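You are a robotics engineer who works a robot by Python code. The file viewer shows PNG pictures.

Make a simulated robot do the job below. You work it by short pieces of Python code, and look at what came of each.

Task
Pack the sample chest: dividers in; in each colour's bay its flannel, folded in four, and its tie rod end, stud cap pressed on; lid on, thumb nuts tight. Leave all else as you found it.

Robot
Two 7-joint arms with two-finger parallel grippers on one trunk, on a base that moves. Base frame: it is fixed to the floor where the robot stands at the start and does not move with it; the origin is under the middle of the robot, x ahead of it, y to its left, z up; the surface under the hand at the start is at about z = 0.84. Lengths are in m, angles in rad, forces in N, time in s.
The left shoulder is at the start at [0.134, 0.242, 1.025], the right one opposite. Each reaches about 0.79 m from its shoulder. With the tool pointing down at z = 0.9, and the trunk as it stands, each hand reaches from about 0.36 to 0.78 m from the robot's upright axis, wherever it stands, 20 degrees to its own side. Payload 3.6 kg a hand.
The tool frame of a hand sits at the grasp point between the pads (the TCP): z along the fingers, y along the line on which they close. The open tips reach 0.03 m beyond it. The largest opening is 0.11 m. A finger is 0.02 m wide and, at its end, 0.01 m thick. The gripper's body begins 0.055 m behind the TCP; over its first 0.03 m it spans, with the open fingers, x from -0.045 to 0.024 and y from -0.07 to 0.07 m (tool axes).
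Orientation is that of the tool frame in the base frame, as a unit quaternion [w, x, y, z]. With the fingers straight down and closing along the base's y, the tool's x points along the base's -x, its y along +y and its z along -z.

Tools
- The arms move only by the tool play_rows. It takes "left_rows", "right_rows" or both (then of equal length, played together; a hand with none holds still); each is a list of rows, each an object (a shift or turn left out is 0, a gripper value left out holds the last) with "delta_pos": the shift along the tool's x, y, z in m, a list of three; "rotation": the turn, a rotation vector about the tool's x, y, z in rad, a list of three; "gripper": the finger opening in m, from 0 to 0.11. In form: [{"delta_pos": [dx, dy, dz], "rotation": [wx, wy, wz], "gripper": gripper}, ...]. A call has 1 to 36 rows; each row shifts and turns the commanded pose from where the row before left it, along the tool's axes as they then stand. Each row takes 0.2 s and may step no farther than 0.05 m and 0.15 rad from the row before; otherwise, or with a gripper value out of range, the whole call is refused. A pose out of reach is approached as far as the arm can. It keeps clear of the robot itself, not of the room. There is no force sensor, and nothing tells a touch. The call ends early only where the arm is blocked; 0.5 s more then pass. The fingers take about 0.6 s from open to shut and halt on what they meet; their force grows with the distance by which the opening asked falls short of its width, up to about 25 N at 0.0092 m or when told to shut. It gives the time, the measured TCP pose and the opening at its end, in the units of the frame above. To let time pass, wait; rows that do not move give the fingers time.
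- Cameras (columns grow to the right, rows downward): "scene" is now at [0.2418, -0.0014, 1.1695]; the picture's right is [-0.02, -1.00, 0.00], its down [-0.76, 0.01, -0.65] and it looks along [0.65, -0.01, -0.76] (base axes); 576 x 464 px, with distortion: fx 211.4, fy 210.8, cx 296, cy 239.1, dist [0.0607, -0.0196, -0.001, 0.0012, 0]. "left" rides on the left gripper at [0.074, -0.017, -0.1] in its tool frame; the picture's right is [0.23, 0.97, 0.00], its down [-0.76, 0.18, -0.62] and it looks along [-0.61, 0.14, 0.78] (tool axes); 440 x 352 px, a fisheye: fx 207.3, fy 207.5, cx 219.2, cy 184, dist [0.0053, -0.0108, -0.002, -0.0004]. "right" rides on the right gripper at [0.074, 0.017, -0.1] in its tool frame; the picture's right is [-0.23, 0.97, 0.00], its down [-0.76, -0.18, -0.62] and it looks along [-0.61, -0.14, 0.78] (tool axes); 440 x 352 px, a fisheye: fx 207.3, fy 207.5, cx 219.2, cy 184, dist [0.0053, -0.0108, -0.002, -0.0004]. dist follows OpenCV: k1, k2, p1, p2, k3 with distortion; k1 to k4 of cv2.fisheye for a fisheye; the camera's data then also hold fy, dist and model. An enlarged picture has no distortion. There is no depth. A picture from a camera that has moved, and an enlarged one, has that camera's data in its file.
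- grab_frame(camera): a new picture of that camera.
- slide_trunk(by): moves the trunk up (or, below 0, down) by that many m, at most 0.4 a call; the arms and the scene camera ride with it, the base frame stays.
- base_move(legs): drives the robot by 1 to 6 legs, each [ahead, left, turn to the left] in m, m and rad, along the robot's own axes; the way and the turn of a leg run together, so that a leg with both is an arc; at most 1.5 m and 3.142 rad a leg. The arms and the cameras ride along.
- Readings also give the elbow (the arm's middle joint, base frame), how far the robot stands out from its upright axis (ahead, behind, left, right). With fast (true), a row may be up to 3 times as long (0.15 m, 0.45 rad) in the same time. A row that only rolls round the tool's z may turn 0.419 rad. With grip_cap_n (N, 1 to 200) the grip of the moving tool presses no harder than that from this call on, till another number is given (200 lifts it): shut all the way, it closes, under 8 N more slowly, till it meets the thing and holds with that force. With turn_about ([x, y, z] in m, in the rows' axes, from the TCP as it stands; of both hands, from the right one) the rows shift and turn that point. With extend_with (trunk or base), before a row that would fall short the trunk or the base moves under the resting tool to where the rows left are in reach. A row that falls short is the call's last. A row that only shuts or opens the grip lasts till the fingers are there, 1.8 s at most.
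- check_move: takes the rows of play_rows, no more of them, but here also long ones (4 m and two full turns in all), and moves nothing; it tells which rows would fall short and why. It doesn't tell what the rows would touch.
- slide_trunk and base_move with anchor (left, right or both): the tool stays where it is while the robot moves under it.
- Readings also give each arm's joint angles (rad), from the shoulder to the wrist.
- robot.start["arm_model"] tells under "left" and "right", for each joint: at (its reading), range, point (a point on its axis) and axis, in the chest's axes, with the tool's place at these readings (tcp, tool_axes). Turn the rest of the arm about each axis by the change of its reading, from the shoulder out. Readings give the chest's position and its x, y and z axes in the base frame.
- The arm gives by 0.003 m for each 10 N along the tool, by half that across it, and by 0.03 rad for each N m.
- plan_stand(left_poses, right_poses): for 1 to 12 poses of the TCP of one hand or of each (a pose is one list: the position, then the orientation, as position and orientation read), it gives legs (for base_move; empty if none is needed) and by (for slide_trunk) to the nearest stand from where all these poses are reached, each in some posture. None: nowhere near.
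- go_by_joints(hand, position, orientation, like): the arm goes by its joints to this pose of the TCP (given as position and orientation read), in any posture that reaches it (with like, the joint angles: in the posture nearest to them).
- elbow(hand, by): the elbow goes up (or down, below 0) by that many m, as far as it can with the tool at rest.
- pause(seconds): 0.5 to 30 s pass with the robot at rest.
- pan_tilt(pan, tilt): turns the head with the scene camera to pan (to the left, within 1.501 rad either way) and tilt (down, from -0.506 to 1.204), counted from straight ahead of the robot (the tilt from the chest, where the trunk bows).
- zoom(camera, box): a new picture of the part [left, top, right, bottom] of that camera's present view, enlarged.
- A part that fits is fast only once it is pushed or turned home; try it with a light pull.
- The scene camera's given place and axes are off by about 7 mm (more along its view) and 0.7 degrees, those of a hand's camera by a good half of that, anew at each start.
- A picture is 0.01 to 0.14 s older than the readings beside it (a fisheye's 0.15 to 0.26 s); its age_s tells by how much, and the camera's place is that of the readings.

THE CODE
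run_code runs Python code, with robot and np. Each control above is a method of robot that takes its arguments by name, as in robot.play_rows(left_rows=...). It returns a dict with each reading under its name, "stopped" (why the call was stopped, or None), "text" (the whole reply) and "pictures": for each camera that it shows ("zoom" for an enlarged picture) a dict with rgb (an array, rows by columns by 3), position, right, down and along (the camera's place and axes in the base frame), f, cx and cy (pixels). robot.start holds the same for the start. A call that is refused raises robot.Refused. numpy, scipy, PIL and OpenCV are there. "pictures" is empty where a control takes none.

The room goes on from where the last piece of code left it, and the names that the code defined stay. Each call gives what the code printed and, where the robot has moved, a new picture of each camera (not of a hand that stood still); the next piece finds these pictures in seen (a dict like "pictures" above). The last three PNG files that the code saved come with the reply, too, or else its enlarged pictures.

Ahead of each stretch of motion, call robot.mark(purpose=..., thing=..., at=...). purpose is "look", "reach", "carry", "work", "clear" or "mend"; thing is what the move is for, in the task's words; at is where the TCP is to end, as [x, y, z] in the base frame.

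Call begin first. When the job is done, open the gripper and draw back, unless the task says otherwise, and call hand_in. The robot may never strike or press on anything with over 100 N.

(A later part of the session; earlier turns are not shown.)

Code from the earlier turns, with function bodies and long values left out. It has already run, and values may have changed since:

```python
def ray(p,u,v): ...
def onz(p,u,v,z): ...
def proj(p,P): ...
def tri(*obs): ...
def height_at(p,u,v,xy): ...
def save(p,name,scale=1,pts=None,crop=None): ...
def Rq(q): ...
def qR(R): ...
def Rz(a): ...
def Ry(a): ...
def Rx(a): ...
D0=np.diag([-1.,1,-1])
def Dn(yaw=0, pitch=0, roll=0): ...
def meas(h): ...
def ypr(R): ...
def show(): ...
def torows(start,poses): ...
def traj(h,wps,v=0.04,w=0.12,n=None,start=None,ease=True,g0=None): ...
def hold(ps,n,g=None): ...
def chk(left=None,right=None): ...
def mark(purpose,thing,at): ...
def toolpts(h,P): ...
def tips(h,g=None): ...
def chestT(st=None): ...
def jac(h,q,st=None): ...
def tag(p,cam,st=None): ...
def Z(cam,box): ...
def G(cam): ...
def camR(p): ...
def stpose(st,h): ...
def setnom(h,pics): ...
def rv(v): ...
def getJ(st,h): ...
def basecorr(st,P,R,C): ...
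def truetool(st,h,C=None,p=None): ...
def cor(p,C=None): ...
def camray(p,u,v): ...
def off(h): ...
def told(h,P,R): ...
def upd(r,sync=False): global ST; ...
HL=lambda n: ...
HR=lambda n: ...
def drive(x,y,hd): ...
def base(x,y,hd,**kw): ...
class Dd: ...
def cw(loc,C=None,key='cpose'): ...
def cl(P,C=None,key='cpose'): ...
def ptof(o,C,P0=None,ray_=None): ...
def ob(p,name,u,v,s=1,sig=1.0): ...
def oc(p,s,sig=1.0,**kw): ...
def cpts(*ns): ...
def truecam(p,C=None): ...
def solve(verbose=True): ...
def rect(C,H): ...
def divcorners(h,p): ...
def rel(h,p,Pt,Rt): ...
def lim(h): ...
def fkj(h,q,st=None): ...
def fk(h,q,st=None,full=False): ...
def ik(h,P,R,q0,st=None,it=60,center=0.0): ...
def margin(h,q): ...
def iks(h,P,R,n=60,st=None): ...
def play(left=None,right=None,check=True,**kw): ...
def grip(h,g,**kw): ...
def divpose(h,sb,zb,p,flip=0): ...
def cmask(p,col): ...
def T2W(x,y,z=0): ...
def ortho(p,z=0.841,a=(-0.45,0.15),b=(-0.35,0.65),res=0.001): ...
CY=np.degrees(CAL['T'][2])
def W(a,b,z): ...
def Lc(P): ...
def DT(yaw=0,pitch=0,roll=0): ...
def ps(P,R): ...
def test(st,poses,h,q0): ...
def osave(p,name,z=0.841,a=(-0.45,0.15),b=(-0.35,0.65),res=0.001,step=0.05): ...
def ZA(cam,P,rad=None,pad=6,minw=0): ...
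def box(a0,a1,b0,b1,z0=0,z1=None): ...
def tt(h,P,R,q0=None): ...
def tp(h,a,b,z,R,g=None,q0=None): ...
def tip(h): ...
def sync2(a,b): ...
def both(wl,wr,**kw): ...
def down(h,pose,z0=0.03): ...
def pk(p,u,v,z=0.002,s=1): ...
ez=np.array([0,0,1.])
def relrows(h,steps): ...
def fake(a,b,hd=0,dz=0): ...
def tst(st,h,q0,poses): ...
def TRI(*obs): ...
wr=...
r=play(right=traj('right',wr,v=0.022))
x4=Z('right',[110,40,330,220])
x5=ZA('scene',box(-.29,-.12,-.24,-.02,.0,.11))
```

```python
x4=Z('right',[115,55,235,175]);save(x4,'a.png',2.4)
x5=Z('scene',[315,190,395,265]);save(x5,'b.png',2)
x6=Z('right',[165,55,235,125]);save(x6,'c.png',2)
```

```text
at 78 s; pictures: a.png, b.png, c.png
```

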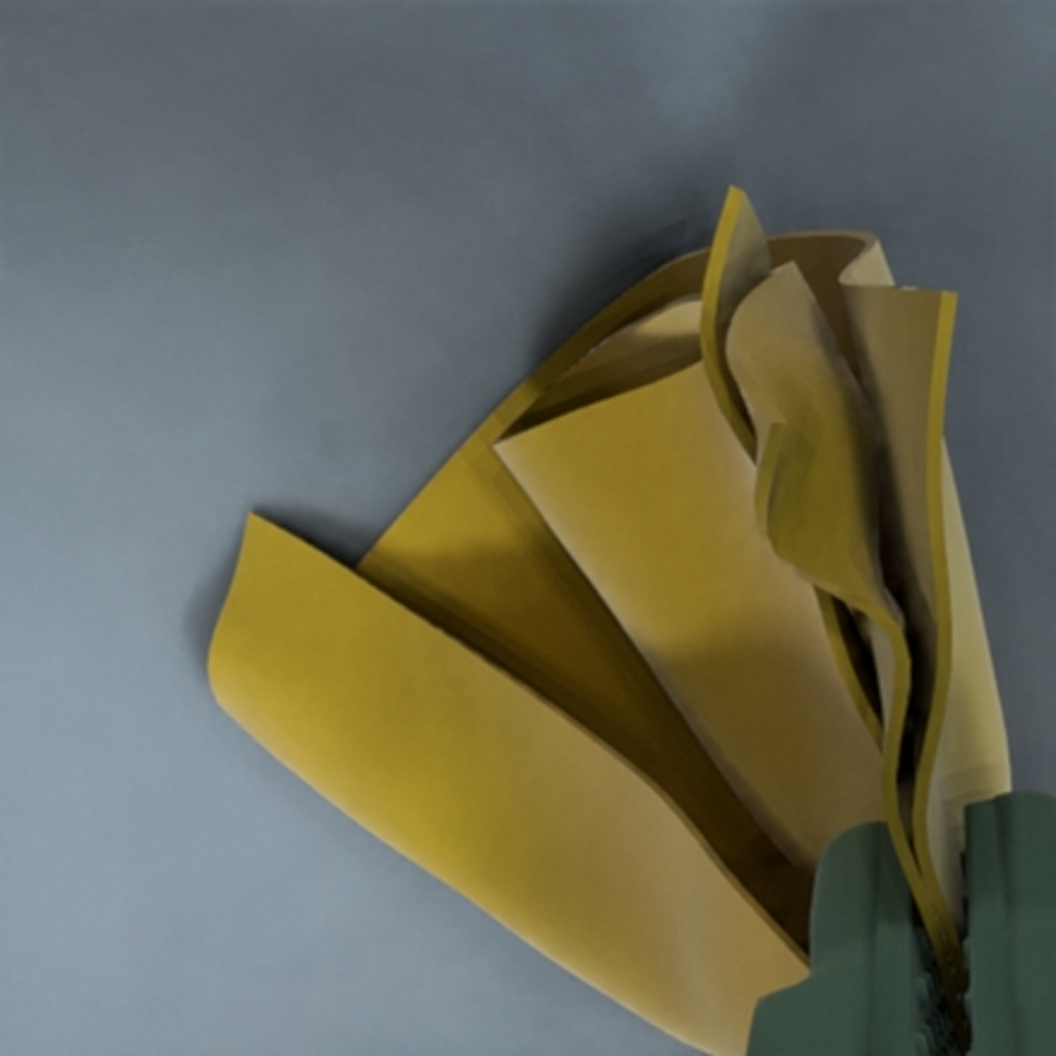

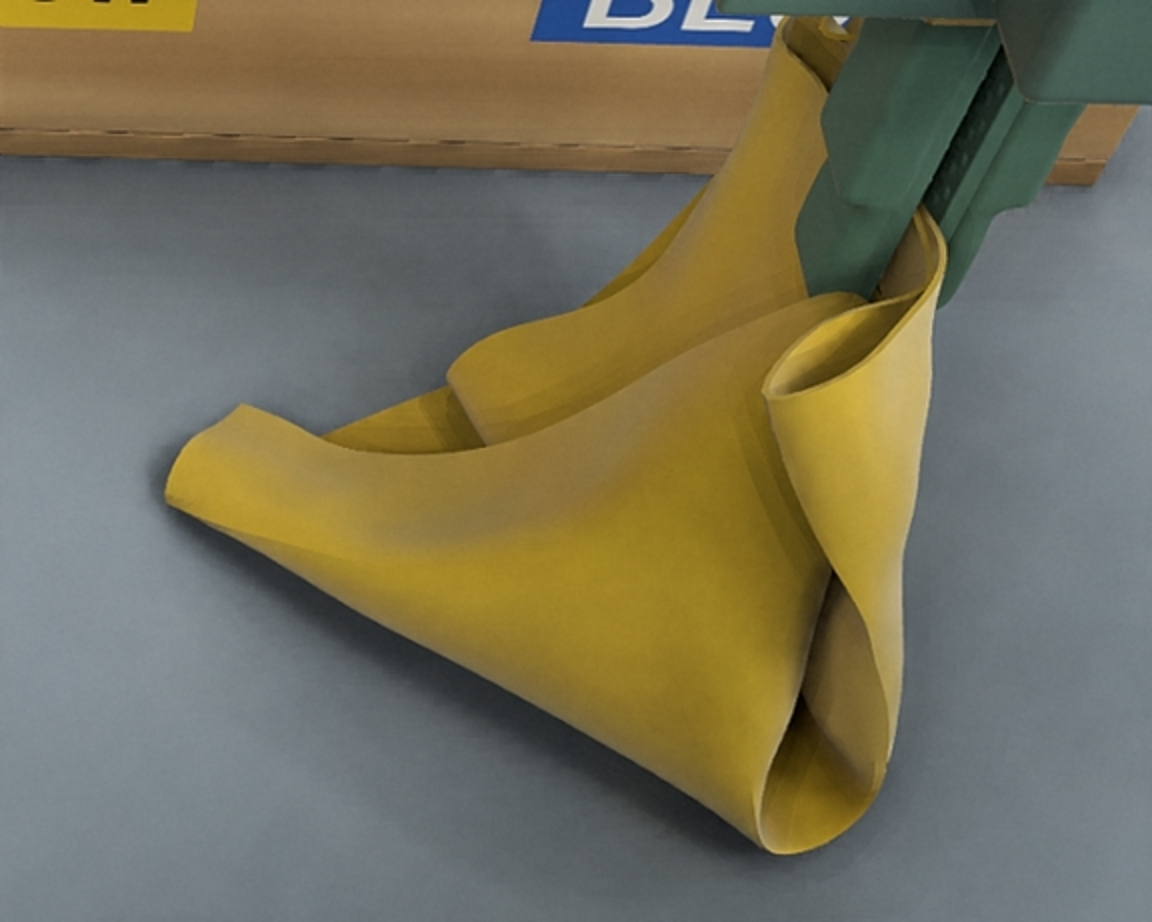

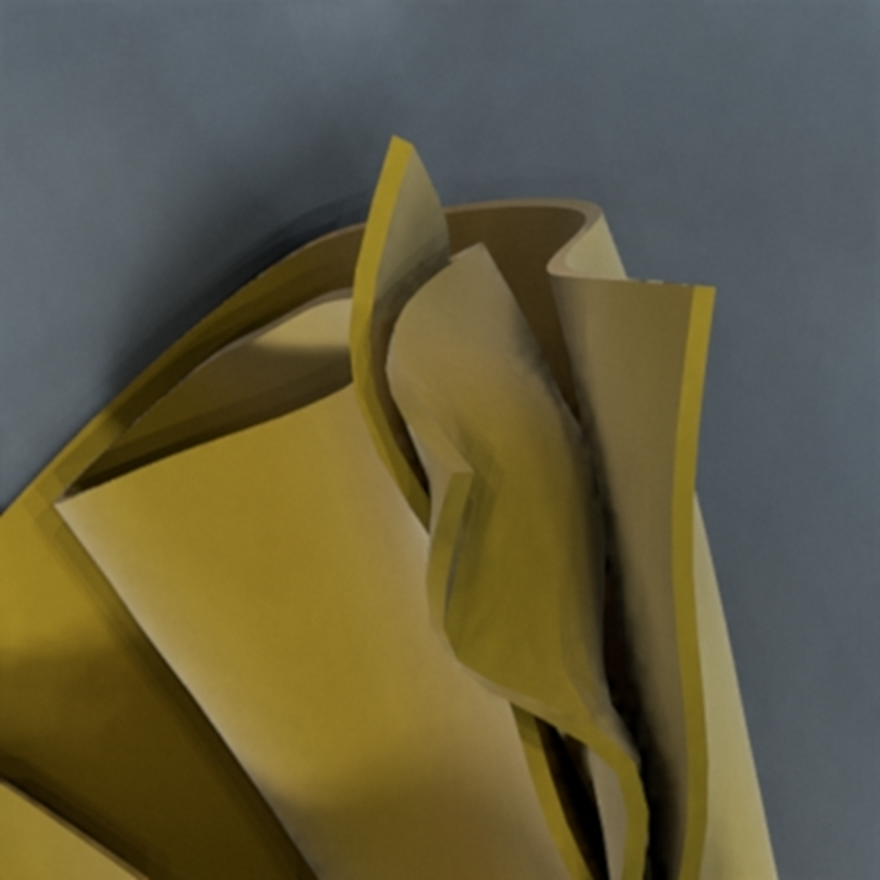

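```python
print('corner1',TRI((x4,250,513,2.4),(x5,243,404,2)),'curl',TRI((x4,210,675,2.4),(x5,166,492,2)))
print('inner loop',TRI((x4,495,445,2.4),(x5,447,378,2)))
print('far edge on table',[pk(x4,u,v,.002,2.4).round(3) for u,v in((360,568),(530,380),(700,252),(870,235))])
print('near fold',pk(x5,790,853,.004,2),'corner2',TRI((x4,735,188,2.4),(x5,785,22,2)))
```

```text
corner1 (array([-0.1673, -0.0634,  0.0012]), [0.0004, 0.0004]) curl (array([-0.19  , -0.0445, -0.0002]), [0.001, 0.001])
inner loop (array([-0.1653, -0.1073,  0.0103]), [0.0002, 0.0002])
far edge on table [array([-0.179, -0.077,  0.002]), array([-0.16 , -0.113,  0.002]), array([-0.15 , -0.142,  0.002]), array([-0.153, -0.166,  0.002])]
near fold [-0.278 -0.166  0.004] corner2 (array([-0.1388, -0.1608,  0.0938]), [0.0001, 0.0001])
at 78 s; pictures: none, as the robot has not moved
```

```python
wr=[tp('right',-.209,-.122,.080,DT(180,0,-8))[:2],tp('right',-.213,-.085,.050,DT(180,0,-18))[:2],tp('right',-.213,-.068,.022,DT(180,0,-28))[:2]]
r=play(right=traj('right',wr,v=0.018));show();print(tip('right'))
x4=Z('right',[130,40,350,220]);save(x4,'a.png',2)
x5=ZA('scene',box(-.30,-.12,-.2,-.0,.0,.05));save(x5,'b.png',1.5)
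```

```text
left [0.2791 0.8597 1.012 ] ypr [-75.   -0.2  -0.1] open 0.0403 cmd-meas [ 0.0005 -0.0003 -0.0022] q [1.819, 1.148, -1.588, 2.176, 2.283, -1.963, 0.239]
right [0.3899 0.5126 0.8873] ypr [-174.4   -0.5   28.7] open 0.0037 cmd-meas [-0.0015  0.0009 -0.0004] q [1.754, 0.059, -2.016, 1.449, -2.232, 1.993, 0.75]
t 80.2 base [-0.0862, 0.5294, 0.123] trunk [-0.294, 0.47] stopped None
[-0.2106 -0.0687  0.0224]
at 80 s; pictures: scene, right, a.png, b.png
```

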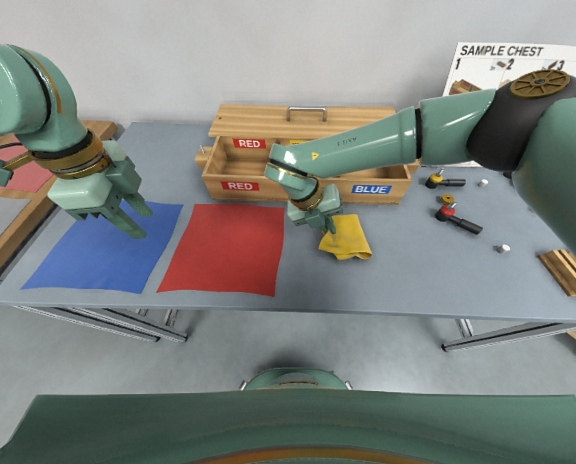

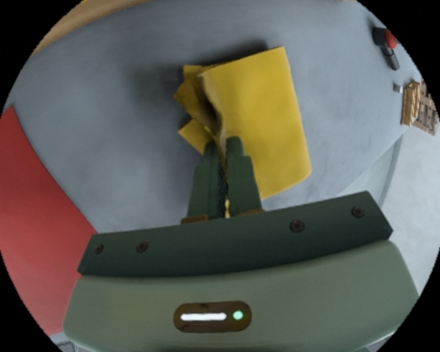

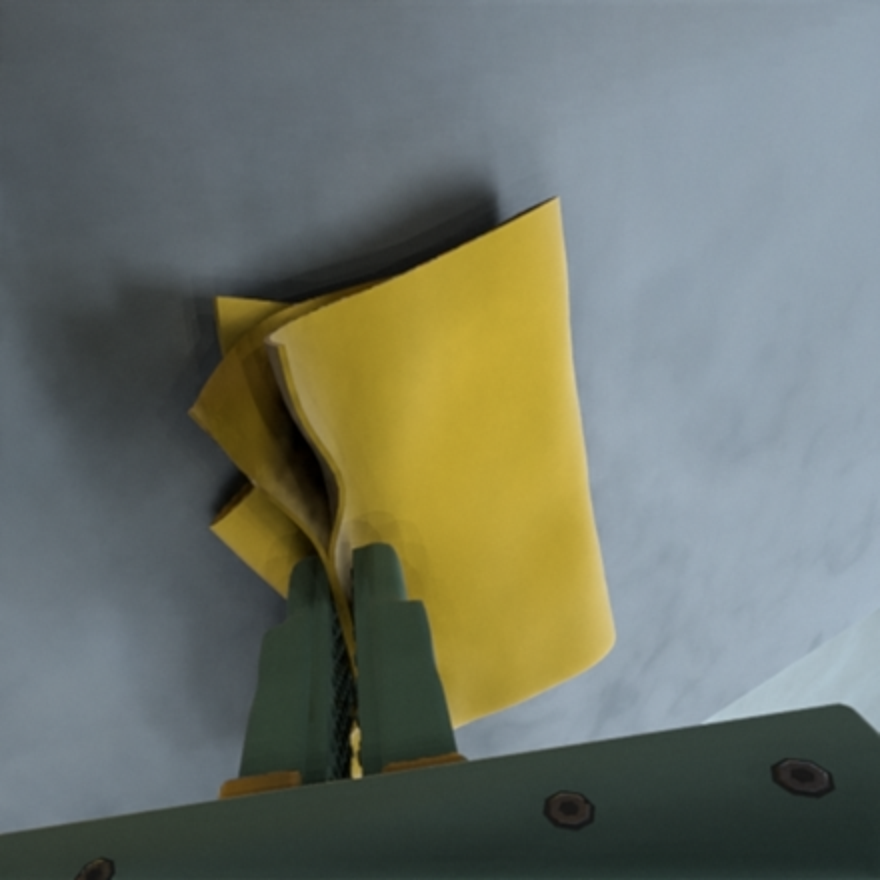

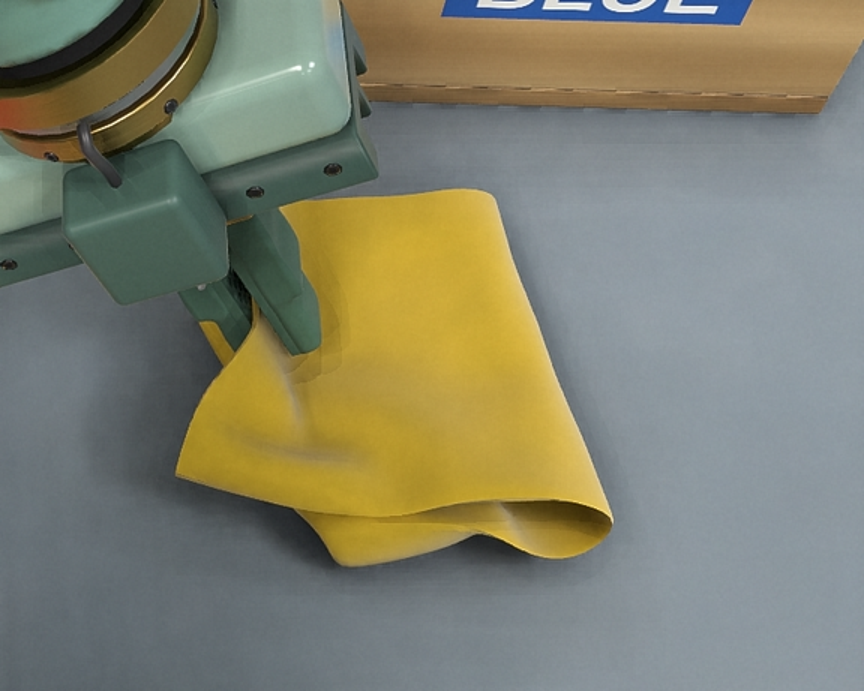

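```python
steps=[(-.066,.020,-26,.014),(-.058,.016,-20,.02),(-.048,.013,-14,.024),(-.037,.011,-9,.026),(-.027,.011,-5,.028),(-.022,.022,-2,.03)]
t=[tp('right',-.212,b_,z_,DT(180,0,th),g) for b_,z_,th,g in steps]
t2=traj('right',[tp('right',-.212,-.045,.05,DT(180),0.04),tp('right',-.212,-.11,.055,DT(180,0,4),0.046),tp('right',-.212,-.152,.045,DT(180,0,6),0.048)],start=t[-1][:2],g0=0.03,v=0.035)
mark('mend','yellow flannel',t2[-1][0])
r=play(right=t+t2);show();print(tip('right'))
x4=Z('right',[90,50,310,230]);save(x4,'a.png',2)
x5=ZA('scene',box(-.30,-.12,-.2,-.0,.0,.05));save(x5,'b.png',1.5);osave(x5,'c.png',z=.845,a=(-0.32,-0.10),b=(-0.22,0.02),res=0.0004)
```

```text
left [0.279  0.8598 1.0119] ypr [-75.   -0.2  -0.1] open 0.0403 cmd-meas [ 0.0006 -0.0004 -0.0021] q [1.815, 1.148, -1.588, 2.175, 2.279, -1.962, 0.237]
right [0.3989 0.4135 0.9128] ypr [-174.3   -0.1   -5.6] open 0.0477 cmd-meas [-0.0012  0.0005 -0.0004] q [1.606, 0.766, -1.662, 1.881, -2.145, 1.604, 0.667]
t 82.9 base [-0.0862, 0.5294, 0.123] trunk [-0.294, 0.47] stopped None
[-0.2095 -0.1524  0.0453]
at 83 s; pictures: scene, right, a.png, b.png, c.png
```

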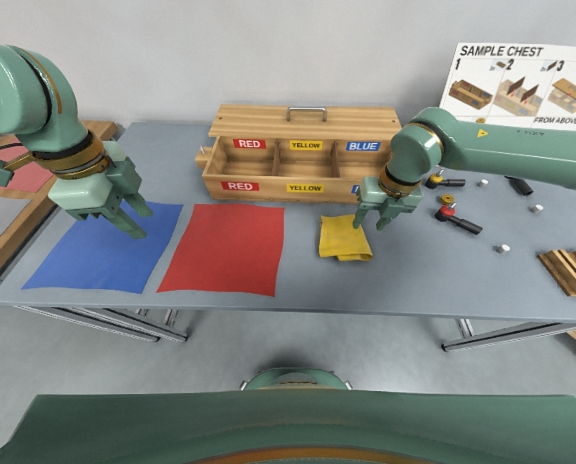

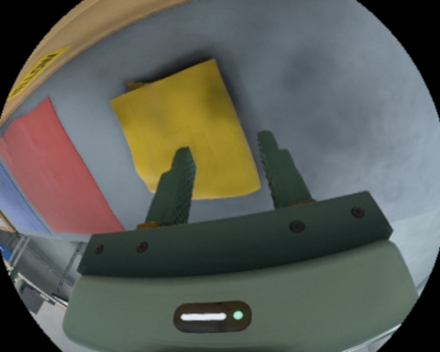

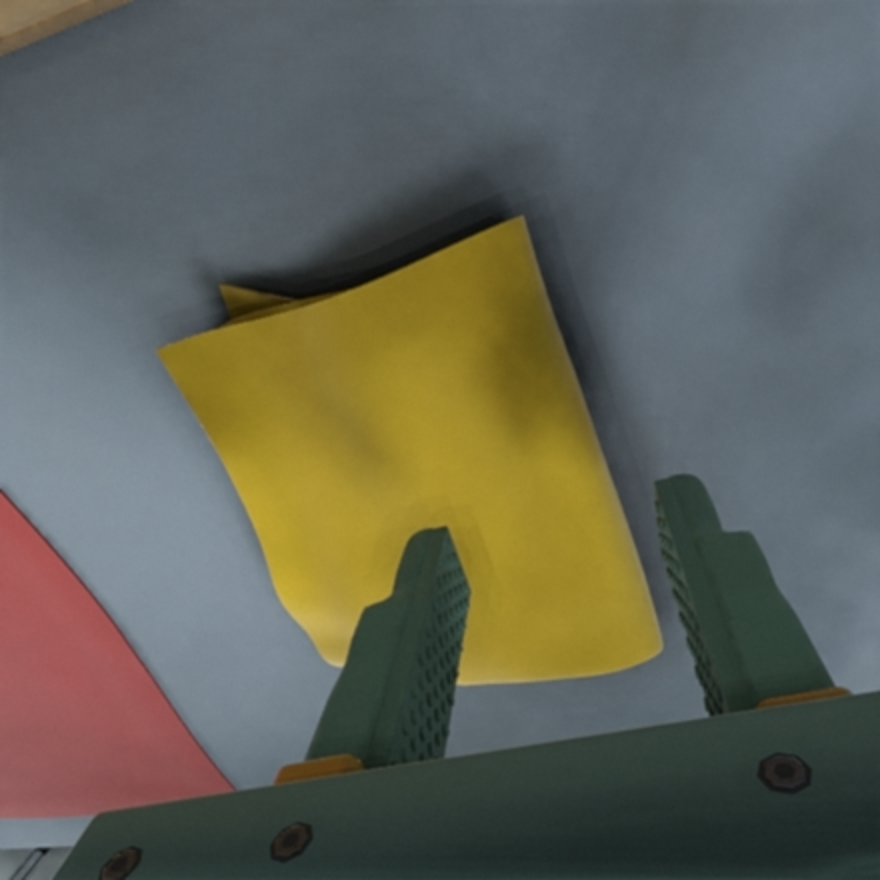

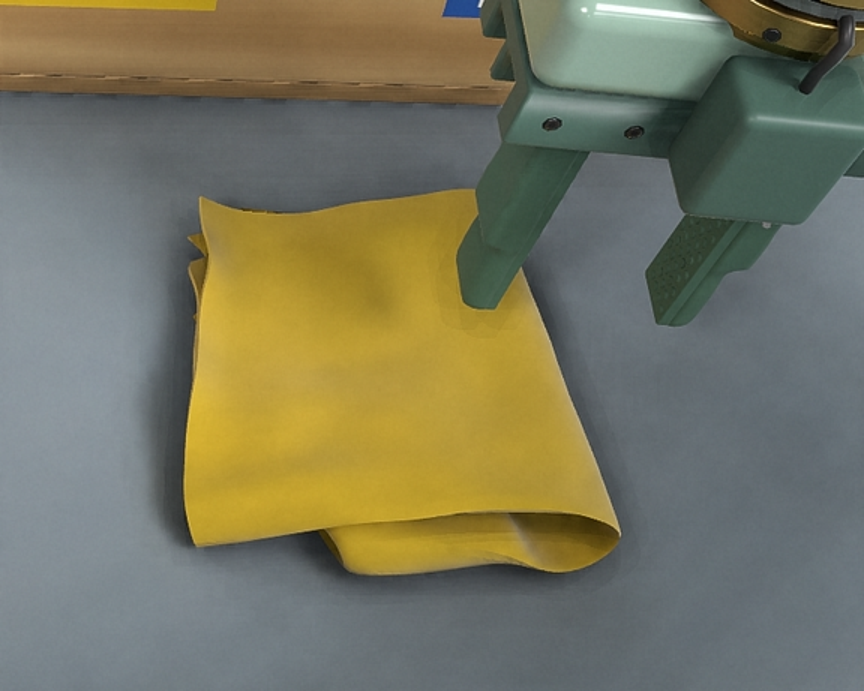

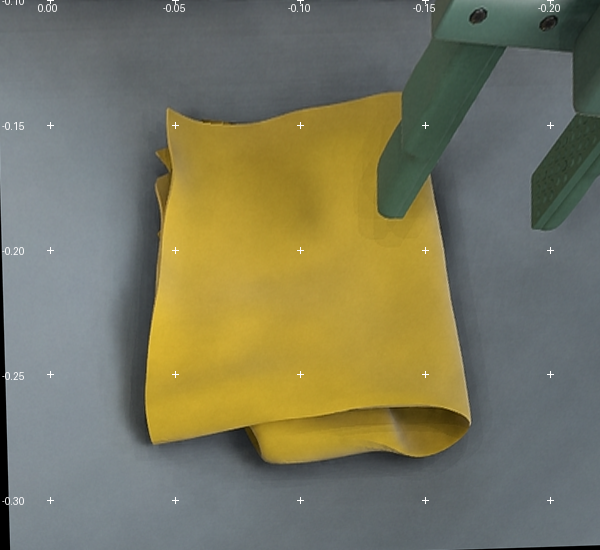

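```python
def DT2(yaw,roll=0,pitch=0,base=180): return Rz(CY+yaw)@Ry(-pitch)@Rx(roll)@Rz(base)@D0
g3=tp('right',-.214,-.139,0.0005,DT2(8,6),0.044)
mark('reach','yellow flannel',g3[0])
r=play(right=[(g3[0]+ez*z,R_,0.044) for z,R_ in((.034,DT2(4,6)),(.018,g3[1]),(.007,g3[1]),(.002,g3[1]),(0,g3[1]))]);print(tip('right'))
x4=Z('right',[110,40,330,220]);save(x4,'a.png',1.5)
mark('work','yellow flannel',g3[0])
r=play(right=[(g3[0],g3[1],g) for g in(.024,0,0)],check=False);show();print(tip('right'))
x4=Z('right',[110,40,330,220]);save(x4,'b.png',2)
x5=ZA('scene',box(-.30,-.12,-.2,-.0,.0,.05));save(x5,'c.png',1.5)
```

```text
[-0.2119 -0.1396  0.0033]
left [0.2787 0.8599 1.012 ] ypr [-75.   -0.2  -0.1] open 0.0403 cmd-meas [ 0.0009 -0.0005 -0.0022] q [1.815, 1.148, -1.588, 2.175, 2.279, -1.962, 0.237]
right [0.3957 0.4265 0.8704] ypr [-166.    -0.1   -5.8] open 0.0087 cmd-meas [-0.001   0.0005 -0.0023] q [1.531, 0.71, -1.696, 1.82, -2.169, 1.52, 0.562]
t 85.7 base [-0.0862, 0.5294, 0.123] trunk [-0.294, 0.47] stopped None
[-0.2117 -0.1392  0.0028]
at 86 s; pictures: scene, right, a.png, b.png, c.png
```

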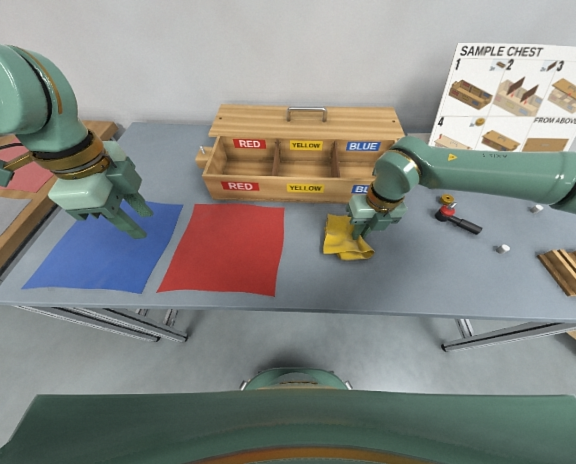

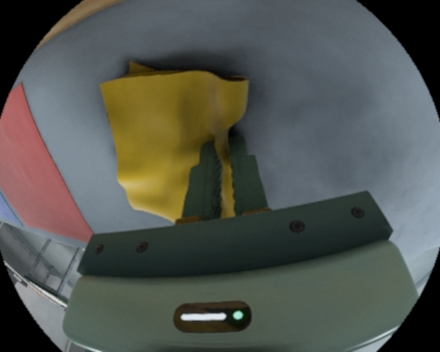

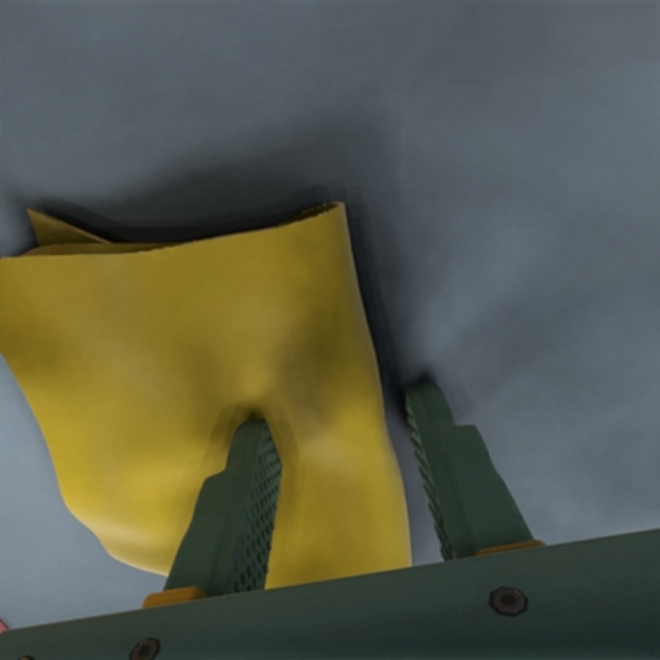

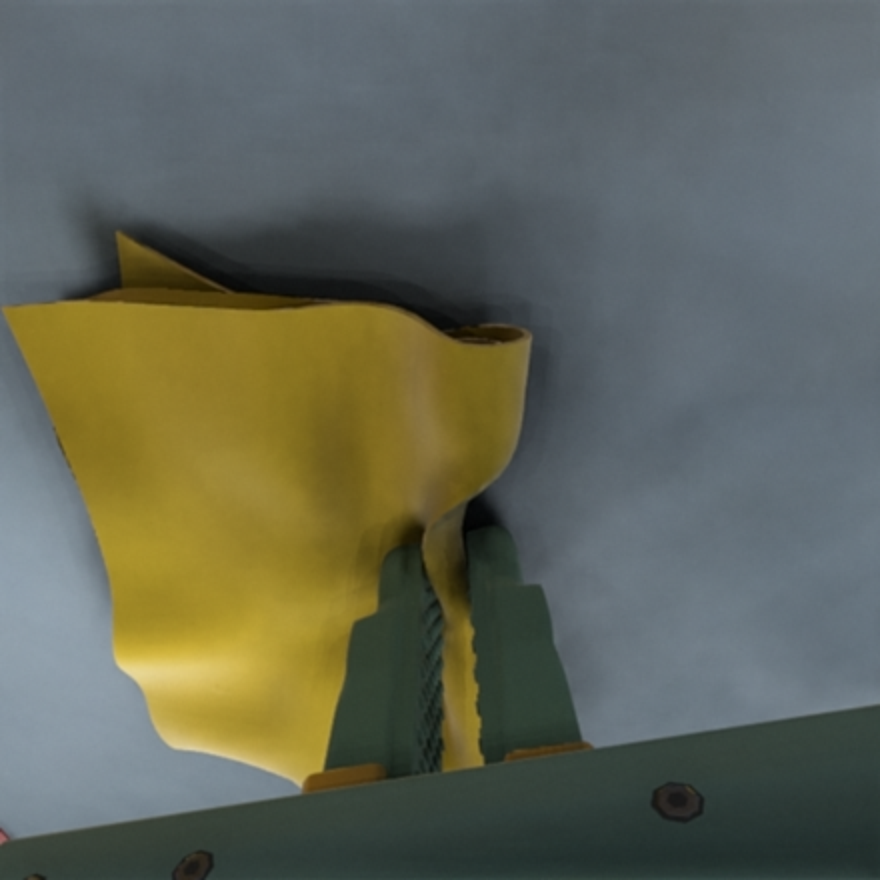

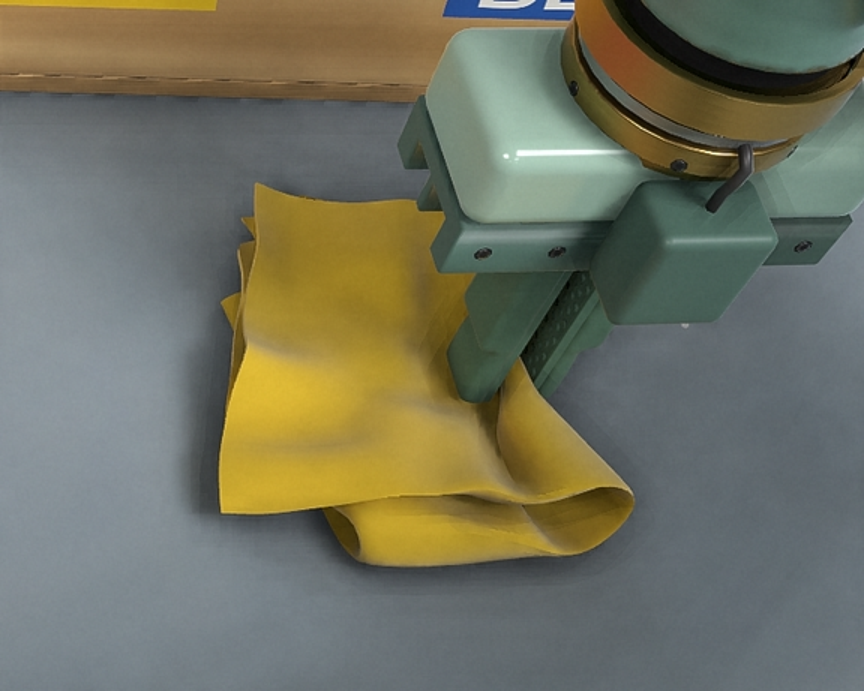

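```python
wr=[tp('right',-.21,-.15,.03,DT2(6,4))[:2],tp('right',-.205,-.185,.075,DT2(3,0))[:2],tp('right',-.19,-.205,.14,DT(180))[:2],tp('right',-.17,-.21,.20,DT(180))[:2]]
mark('carry','yellow flannel',wr[-1][0])
r=play(right=traj('right',wr,v=0.028));show();print(tip('right'))
x4=Z('right',[140,50,300,200]);save(x4,'b.png',2)
x5=ZA('scene',box(-.25,-.09,-.25,-.15,.08,.23));save(x5,'c.png',2)
```

```text
left [0.2791 0.8598 1.0118] ypr [-75.   -0.2  -0.1] open 0.0403 cmd-meas [ 0.0005 -0.0004 -0.002 ] q [1.815, 1.148, -1.588, 2.175, 2.279, -1.962, 0.239]
right [0.4461 0.3626 1.0682] ypr [-174.5    0.     0.7] open 0.0077 cmd-meas [-0.0003  0.0007 -0.0008] q [1.995, 0.773, -1.688, 1.7, -2.037, 1.993, 0.288]
t 87.9 base [-0.0862, 0.5294, 0.123] trunk [-0.294, 0.47] stopped None
[-0.1683 -0.2103  0.2008]
at 89 s; pictures: scene, right, b.png, c.png
```

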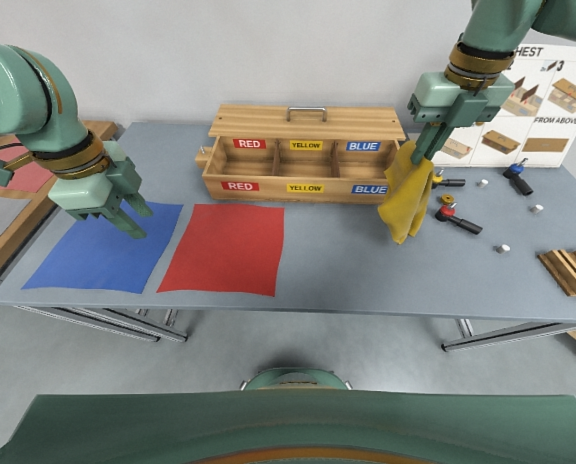

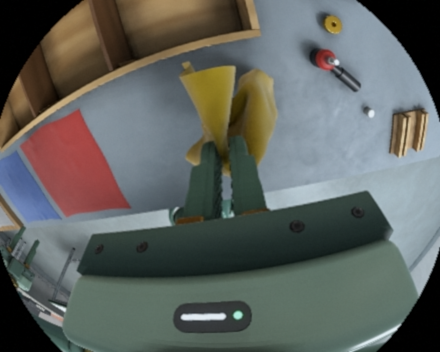

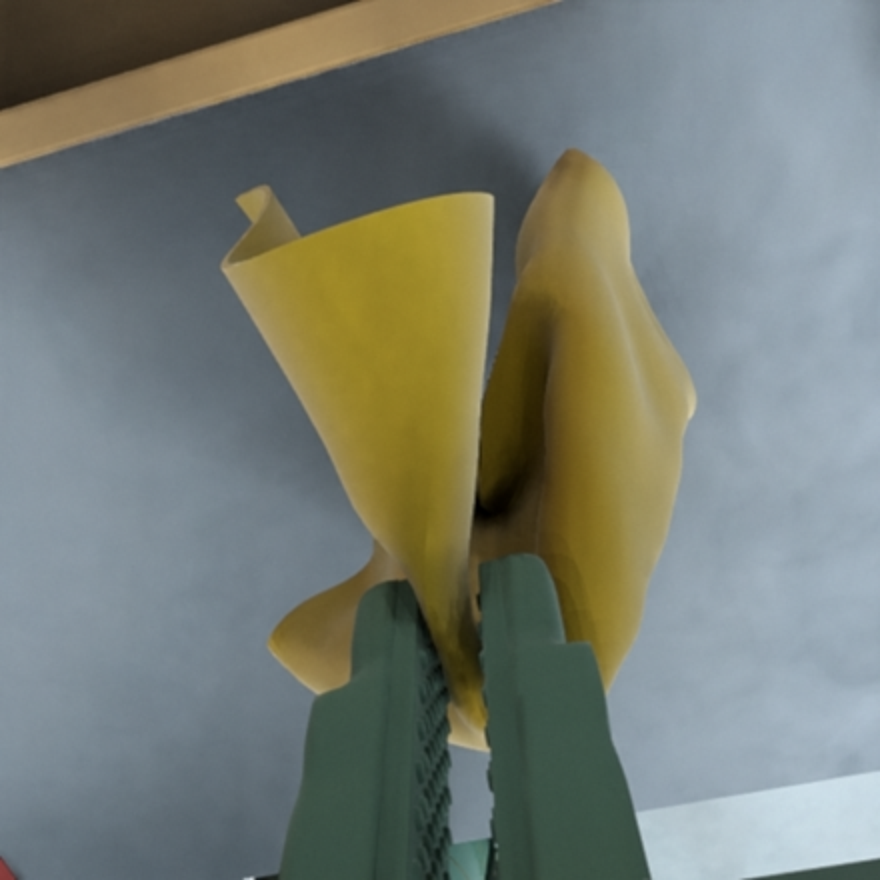

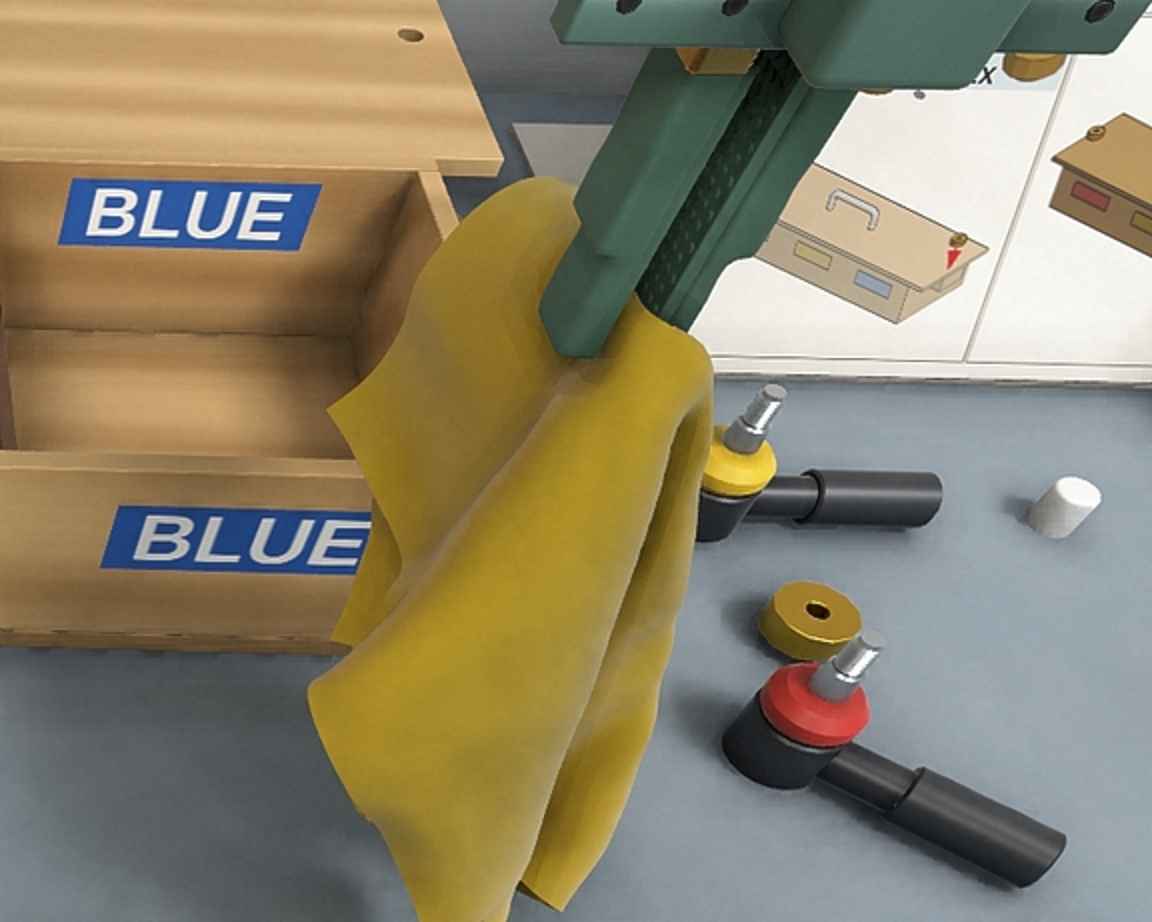

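```python
x5=Z('scene',[350,130,460,255]);save(x5,'a.png',2)
r=robot.pause(seconds=0.5);upd(r);show()
x5=Z('scene',[350,130,460,255]);save(x5,'b.png',2,proj(cor(x5),[W(-.168,-.21,z) for z in(0,.05,.1,.15,.2)]))
x4=Z('right',[140,50,300,200]);save(x4,'c.png',2)
```

```text
left [0.2791 0.8599 1.0119] ypr [-75.   -0.2  -0.1] open 0.0403 cmd-meas [ 0.0005 -0.0005 -0.0021] q [1.815, 1.148, -1.588, 2.175, 2.279, -1.962, 0.237]
right [0.4456 0.3629 1.0687] ypr [-174.5   -0.1    0.7] open 0.0077 cmd-meas [ 0.0002  0.0004 -0.0013] q [1.997, 0.775, -1.686, 1.703, -2.039, 1.995, 0.29]
t 90.4 base [-0.0862, 0.5294, 0.123] trunk [-0.294, 0.47] stopped None
at 91 s; pictures: scene, a.png, b.png, c.png
```

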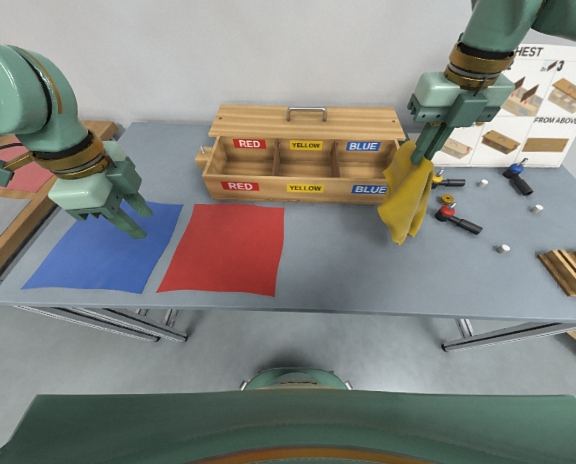

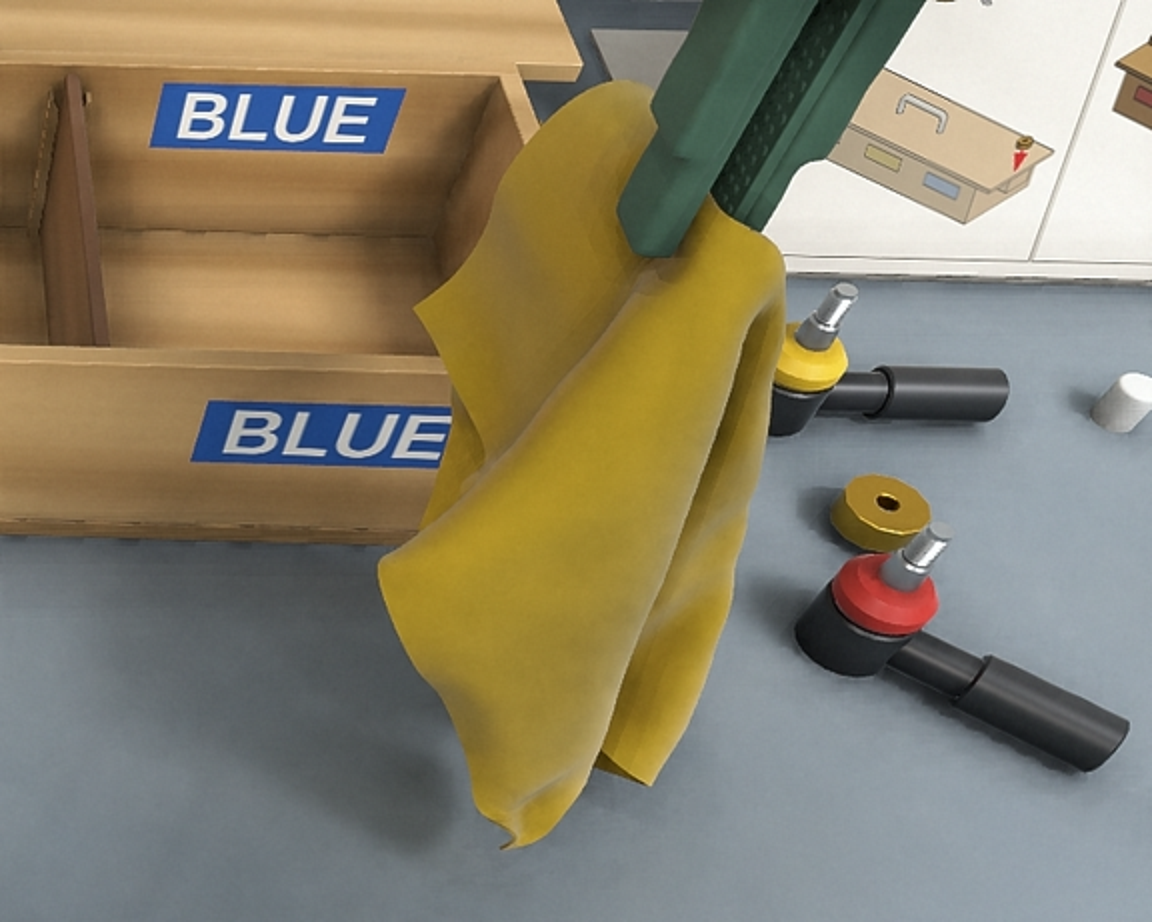

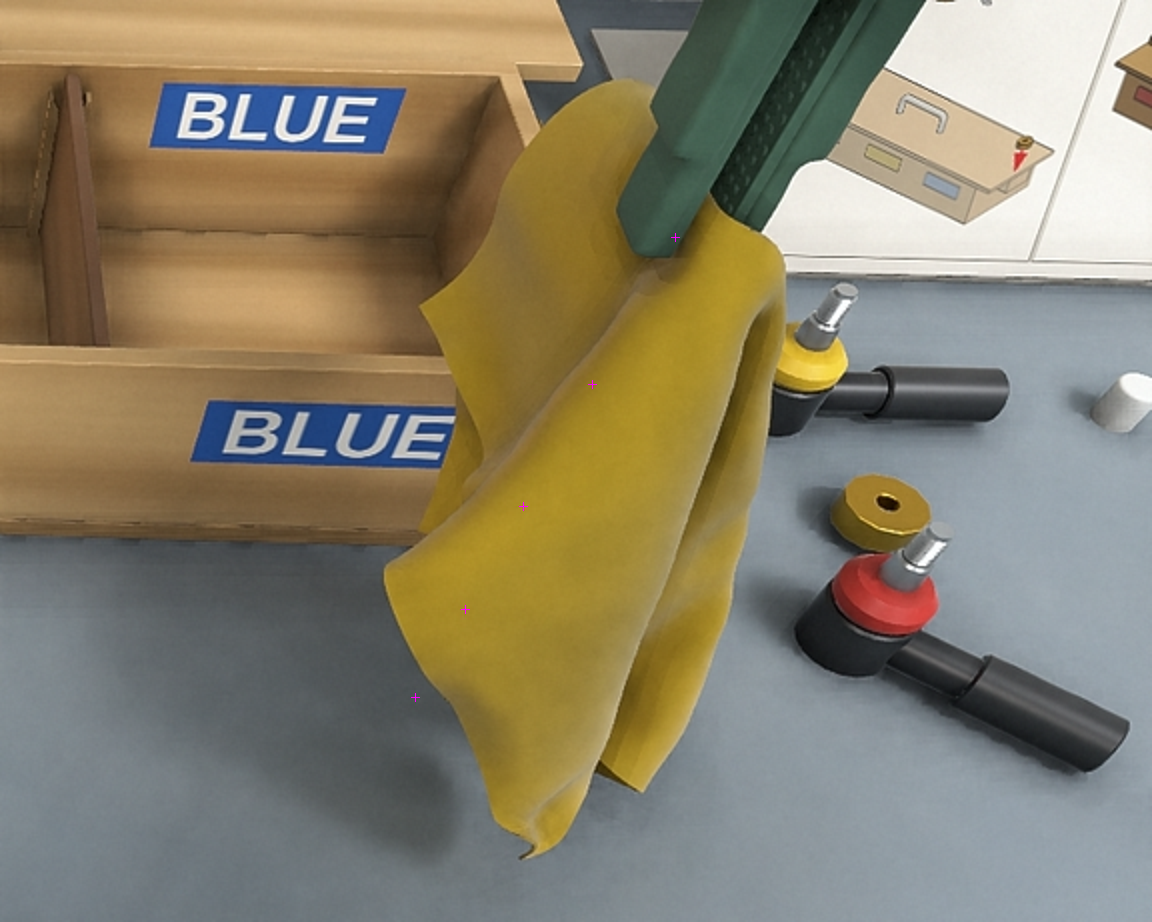

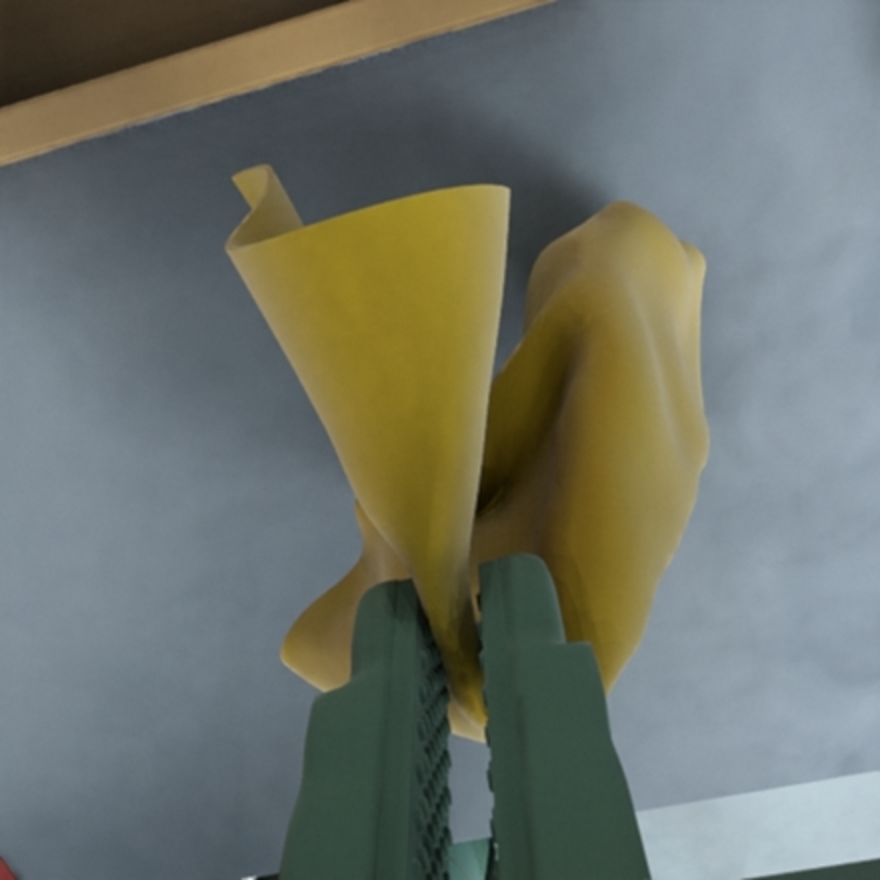

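```python
wr=[tp('right',-.235,-.16,.20,DT(180))[:2],tp('right',-.275,-.135,.185,DT(180))[:2],tp('right',-.245,-.13,.15,DT(180))[:2],tp('right',-.18,-.13,.11,DT(180))[:2]]
mark('mend','yellow flannel',wr[-1][0])
r=play(right=traj('right',wr,v=0.022));show();print(tip('right'))
x4=Z('right',[110,40,330,220]);save(x4,'b.png',2)
x5=ZA('scene',box(-.38,-.10,-.24,-.02,.0,.11));save(x5,'c.png',2)
```

```text
left [0.2791 0.8598 1.0119] ypr [-75.   -0.2  -0.1] open 0.0403 cmd-meas [ 0.0005 -0.0004 -0.0021] q [1.815, 1.148, -1.588, 2.176, 2.279, -1.962, 0.239]
right [0.4288 0.441  0.9774] ypr [-174.4   -0.2    0.7] open 0.0077 cmd-meas [-0.0011  0.0009  0.0001] q [1.777, 0.6, -1.67, 1.728, -2.119, 1.819, 0.578]
t 94.9 base [-0.0862, 0.5294, 0.123] trunk [-0.294, 0.47] stopped None
[-0.1777 -0.1306  0.1099]
at 96 s; pictures: scene, right, b.png, c.png
```

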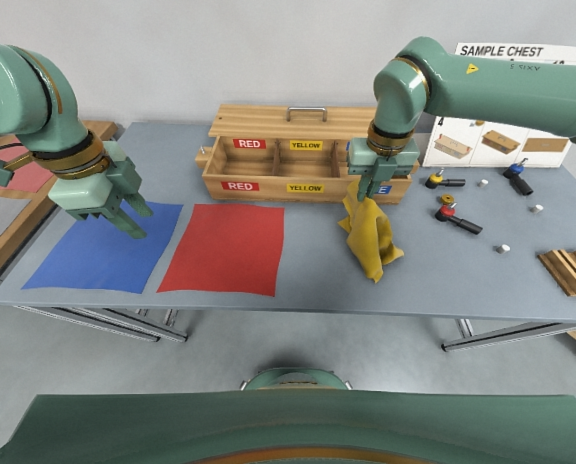

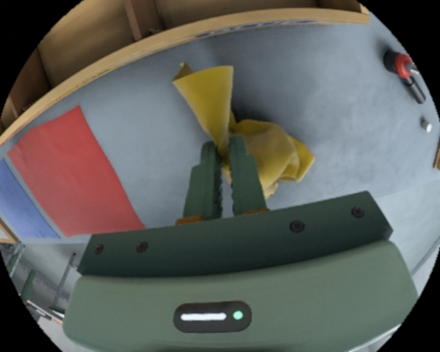

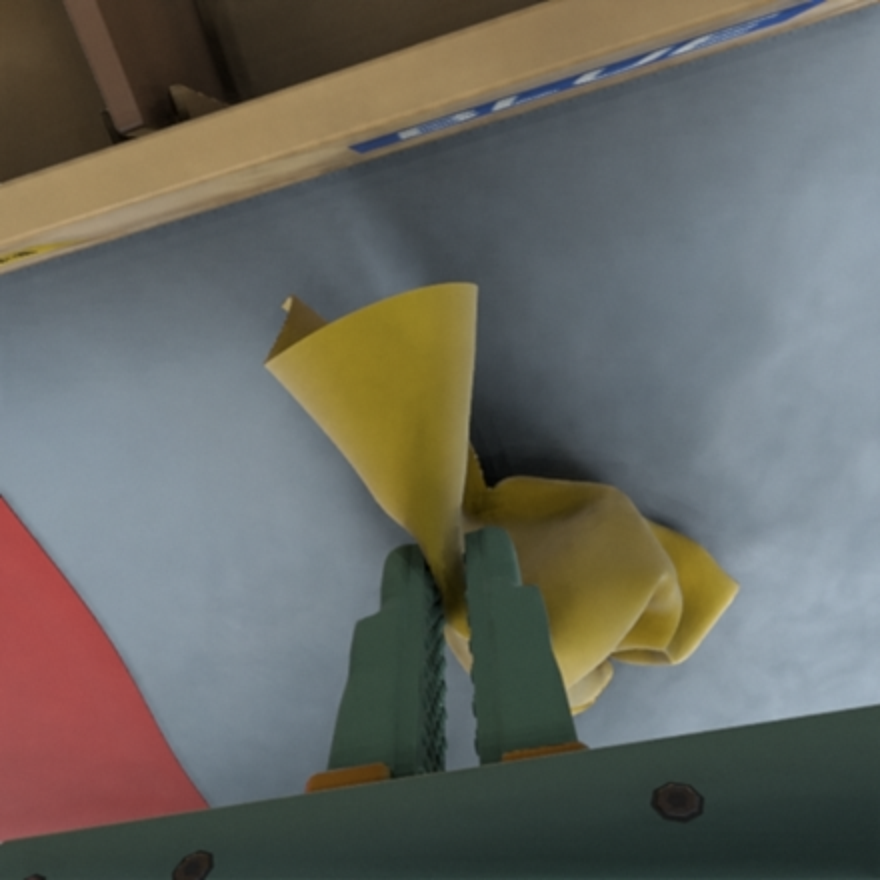

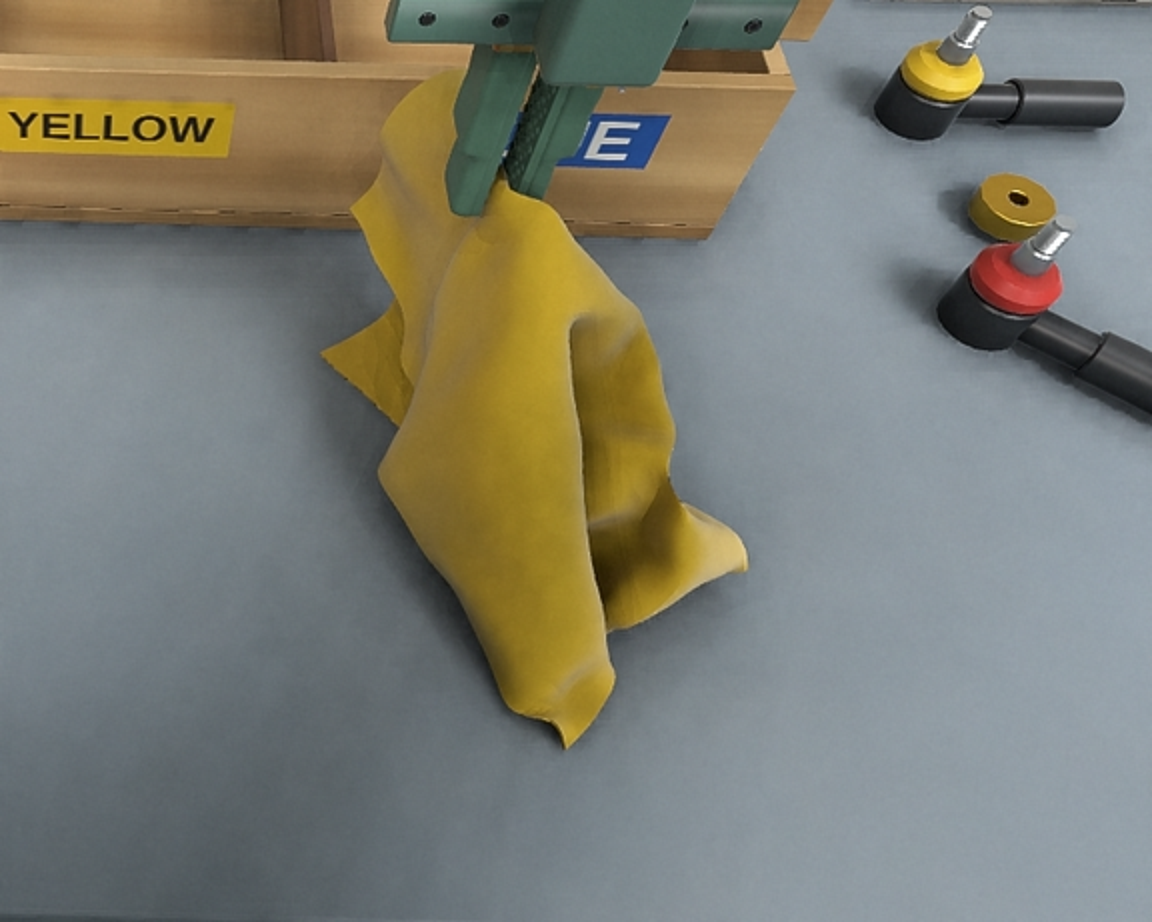

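```python
osave(x5,'a.png',z=.843,a=(-0.40,-0.10),b=(-0.30,0.0),res=0.0003,step=0.025)
for n,uv in dict(P3=(565,748),e1=(615,675),e2=(510,708),P4=(745,570),P2=(322,352)).items(): print(n,pk(x5,*uv,.003,2))
print('P1',TRI((x4,285,305,2),(x5,352,210,2)))
x6=ZA('scene',box(-.36,-.24,-.25,-.11,.0,.02));save(x6,'b.png',2)
```

```text
P3 [-0.3381 -0.1631  0.003 ]
e1 [-0.3095 -0.186   0.003 ]
e2 [-0.3236 -0.146   0.003 ]
P4 [-0.2644 -0.2438  0.003 ]
P2 [-0.1654 -0.0911  0.003 ]
P1 (array([-0.1213, -0.0978,  0.0437]), [0.0024, 0.0024])
at 96 s; pictures: a.png, b.png
```

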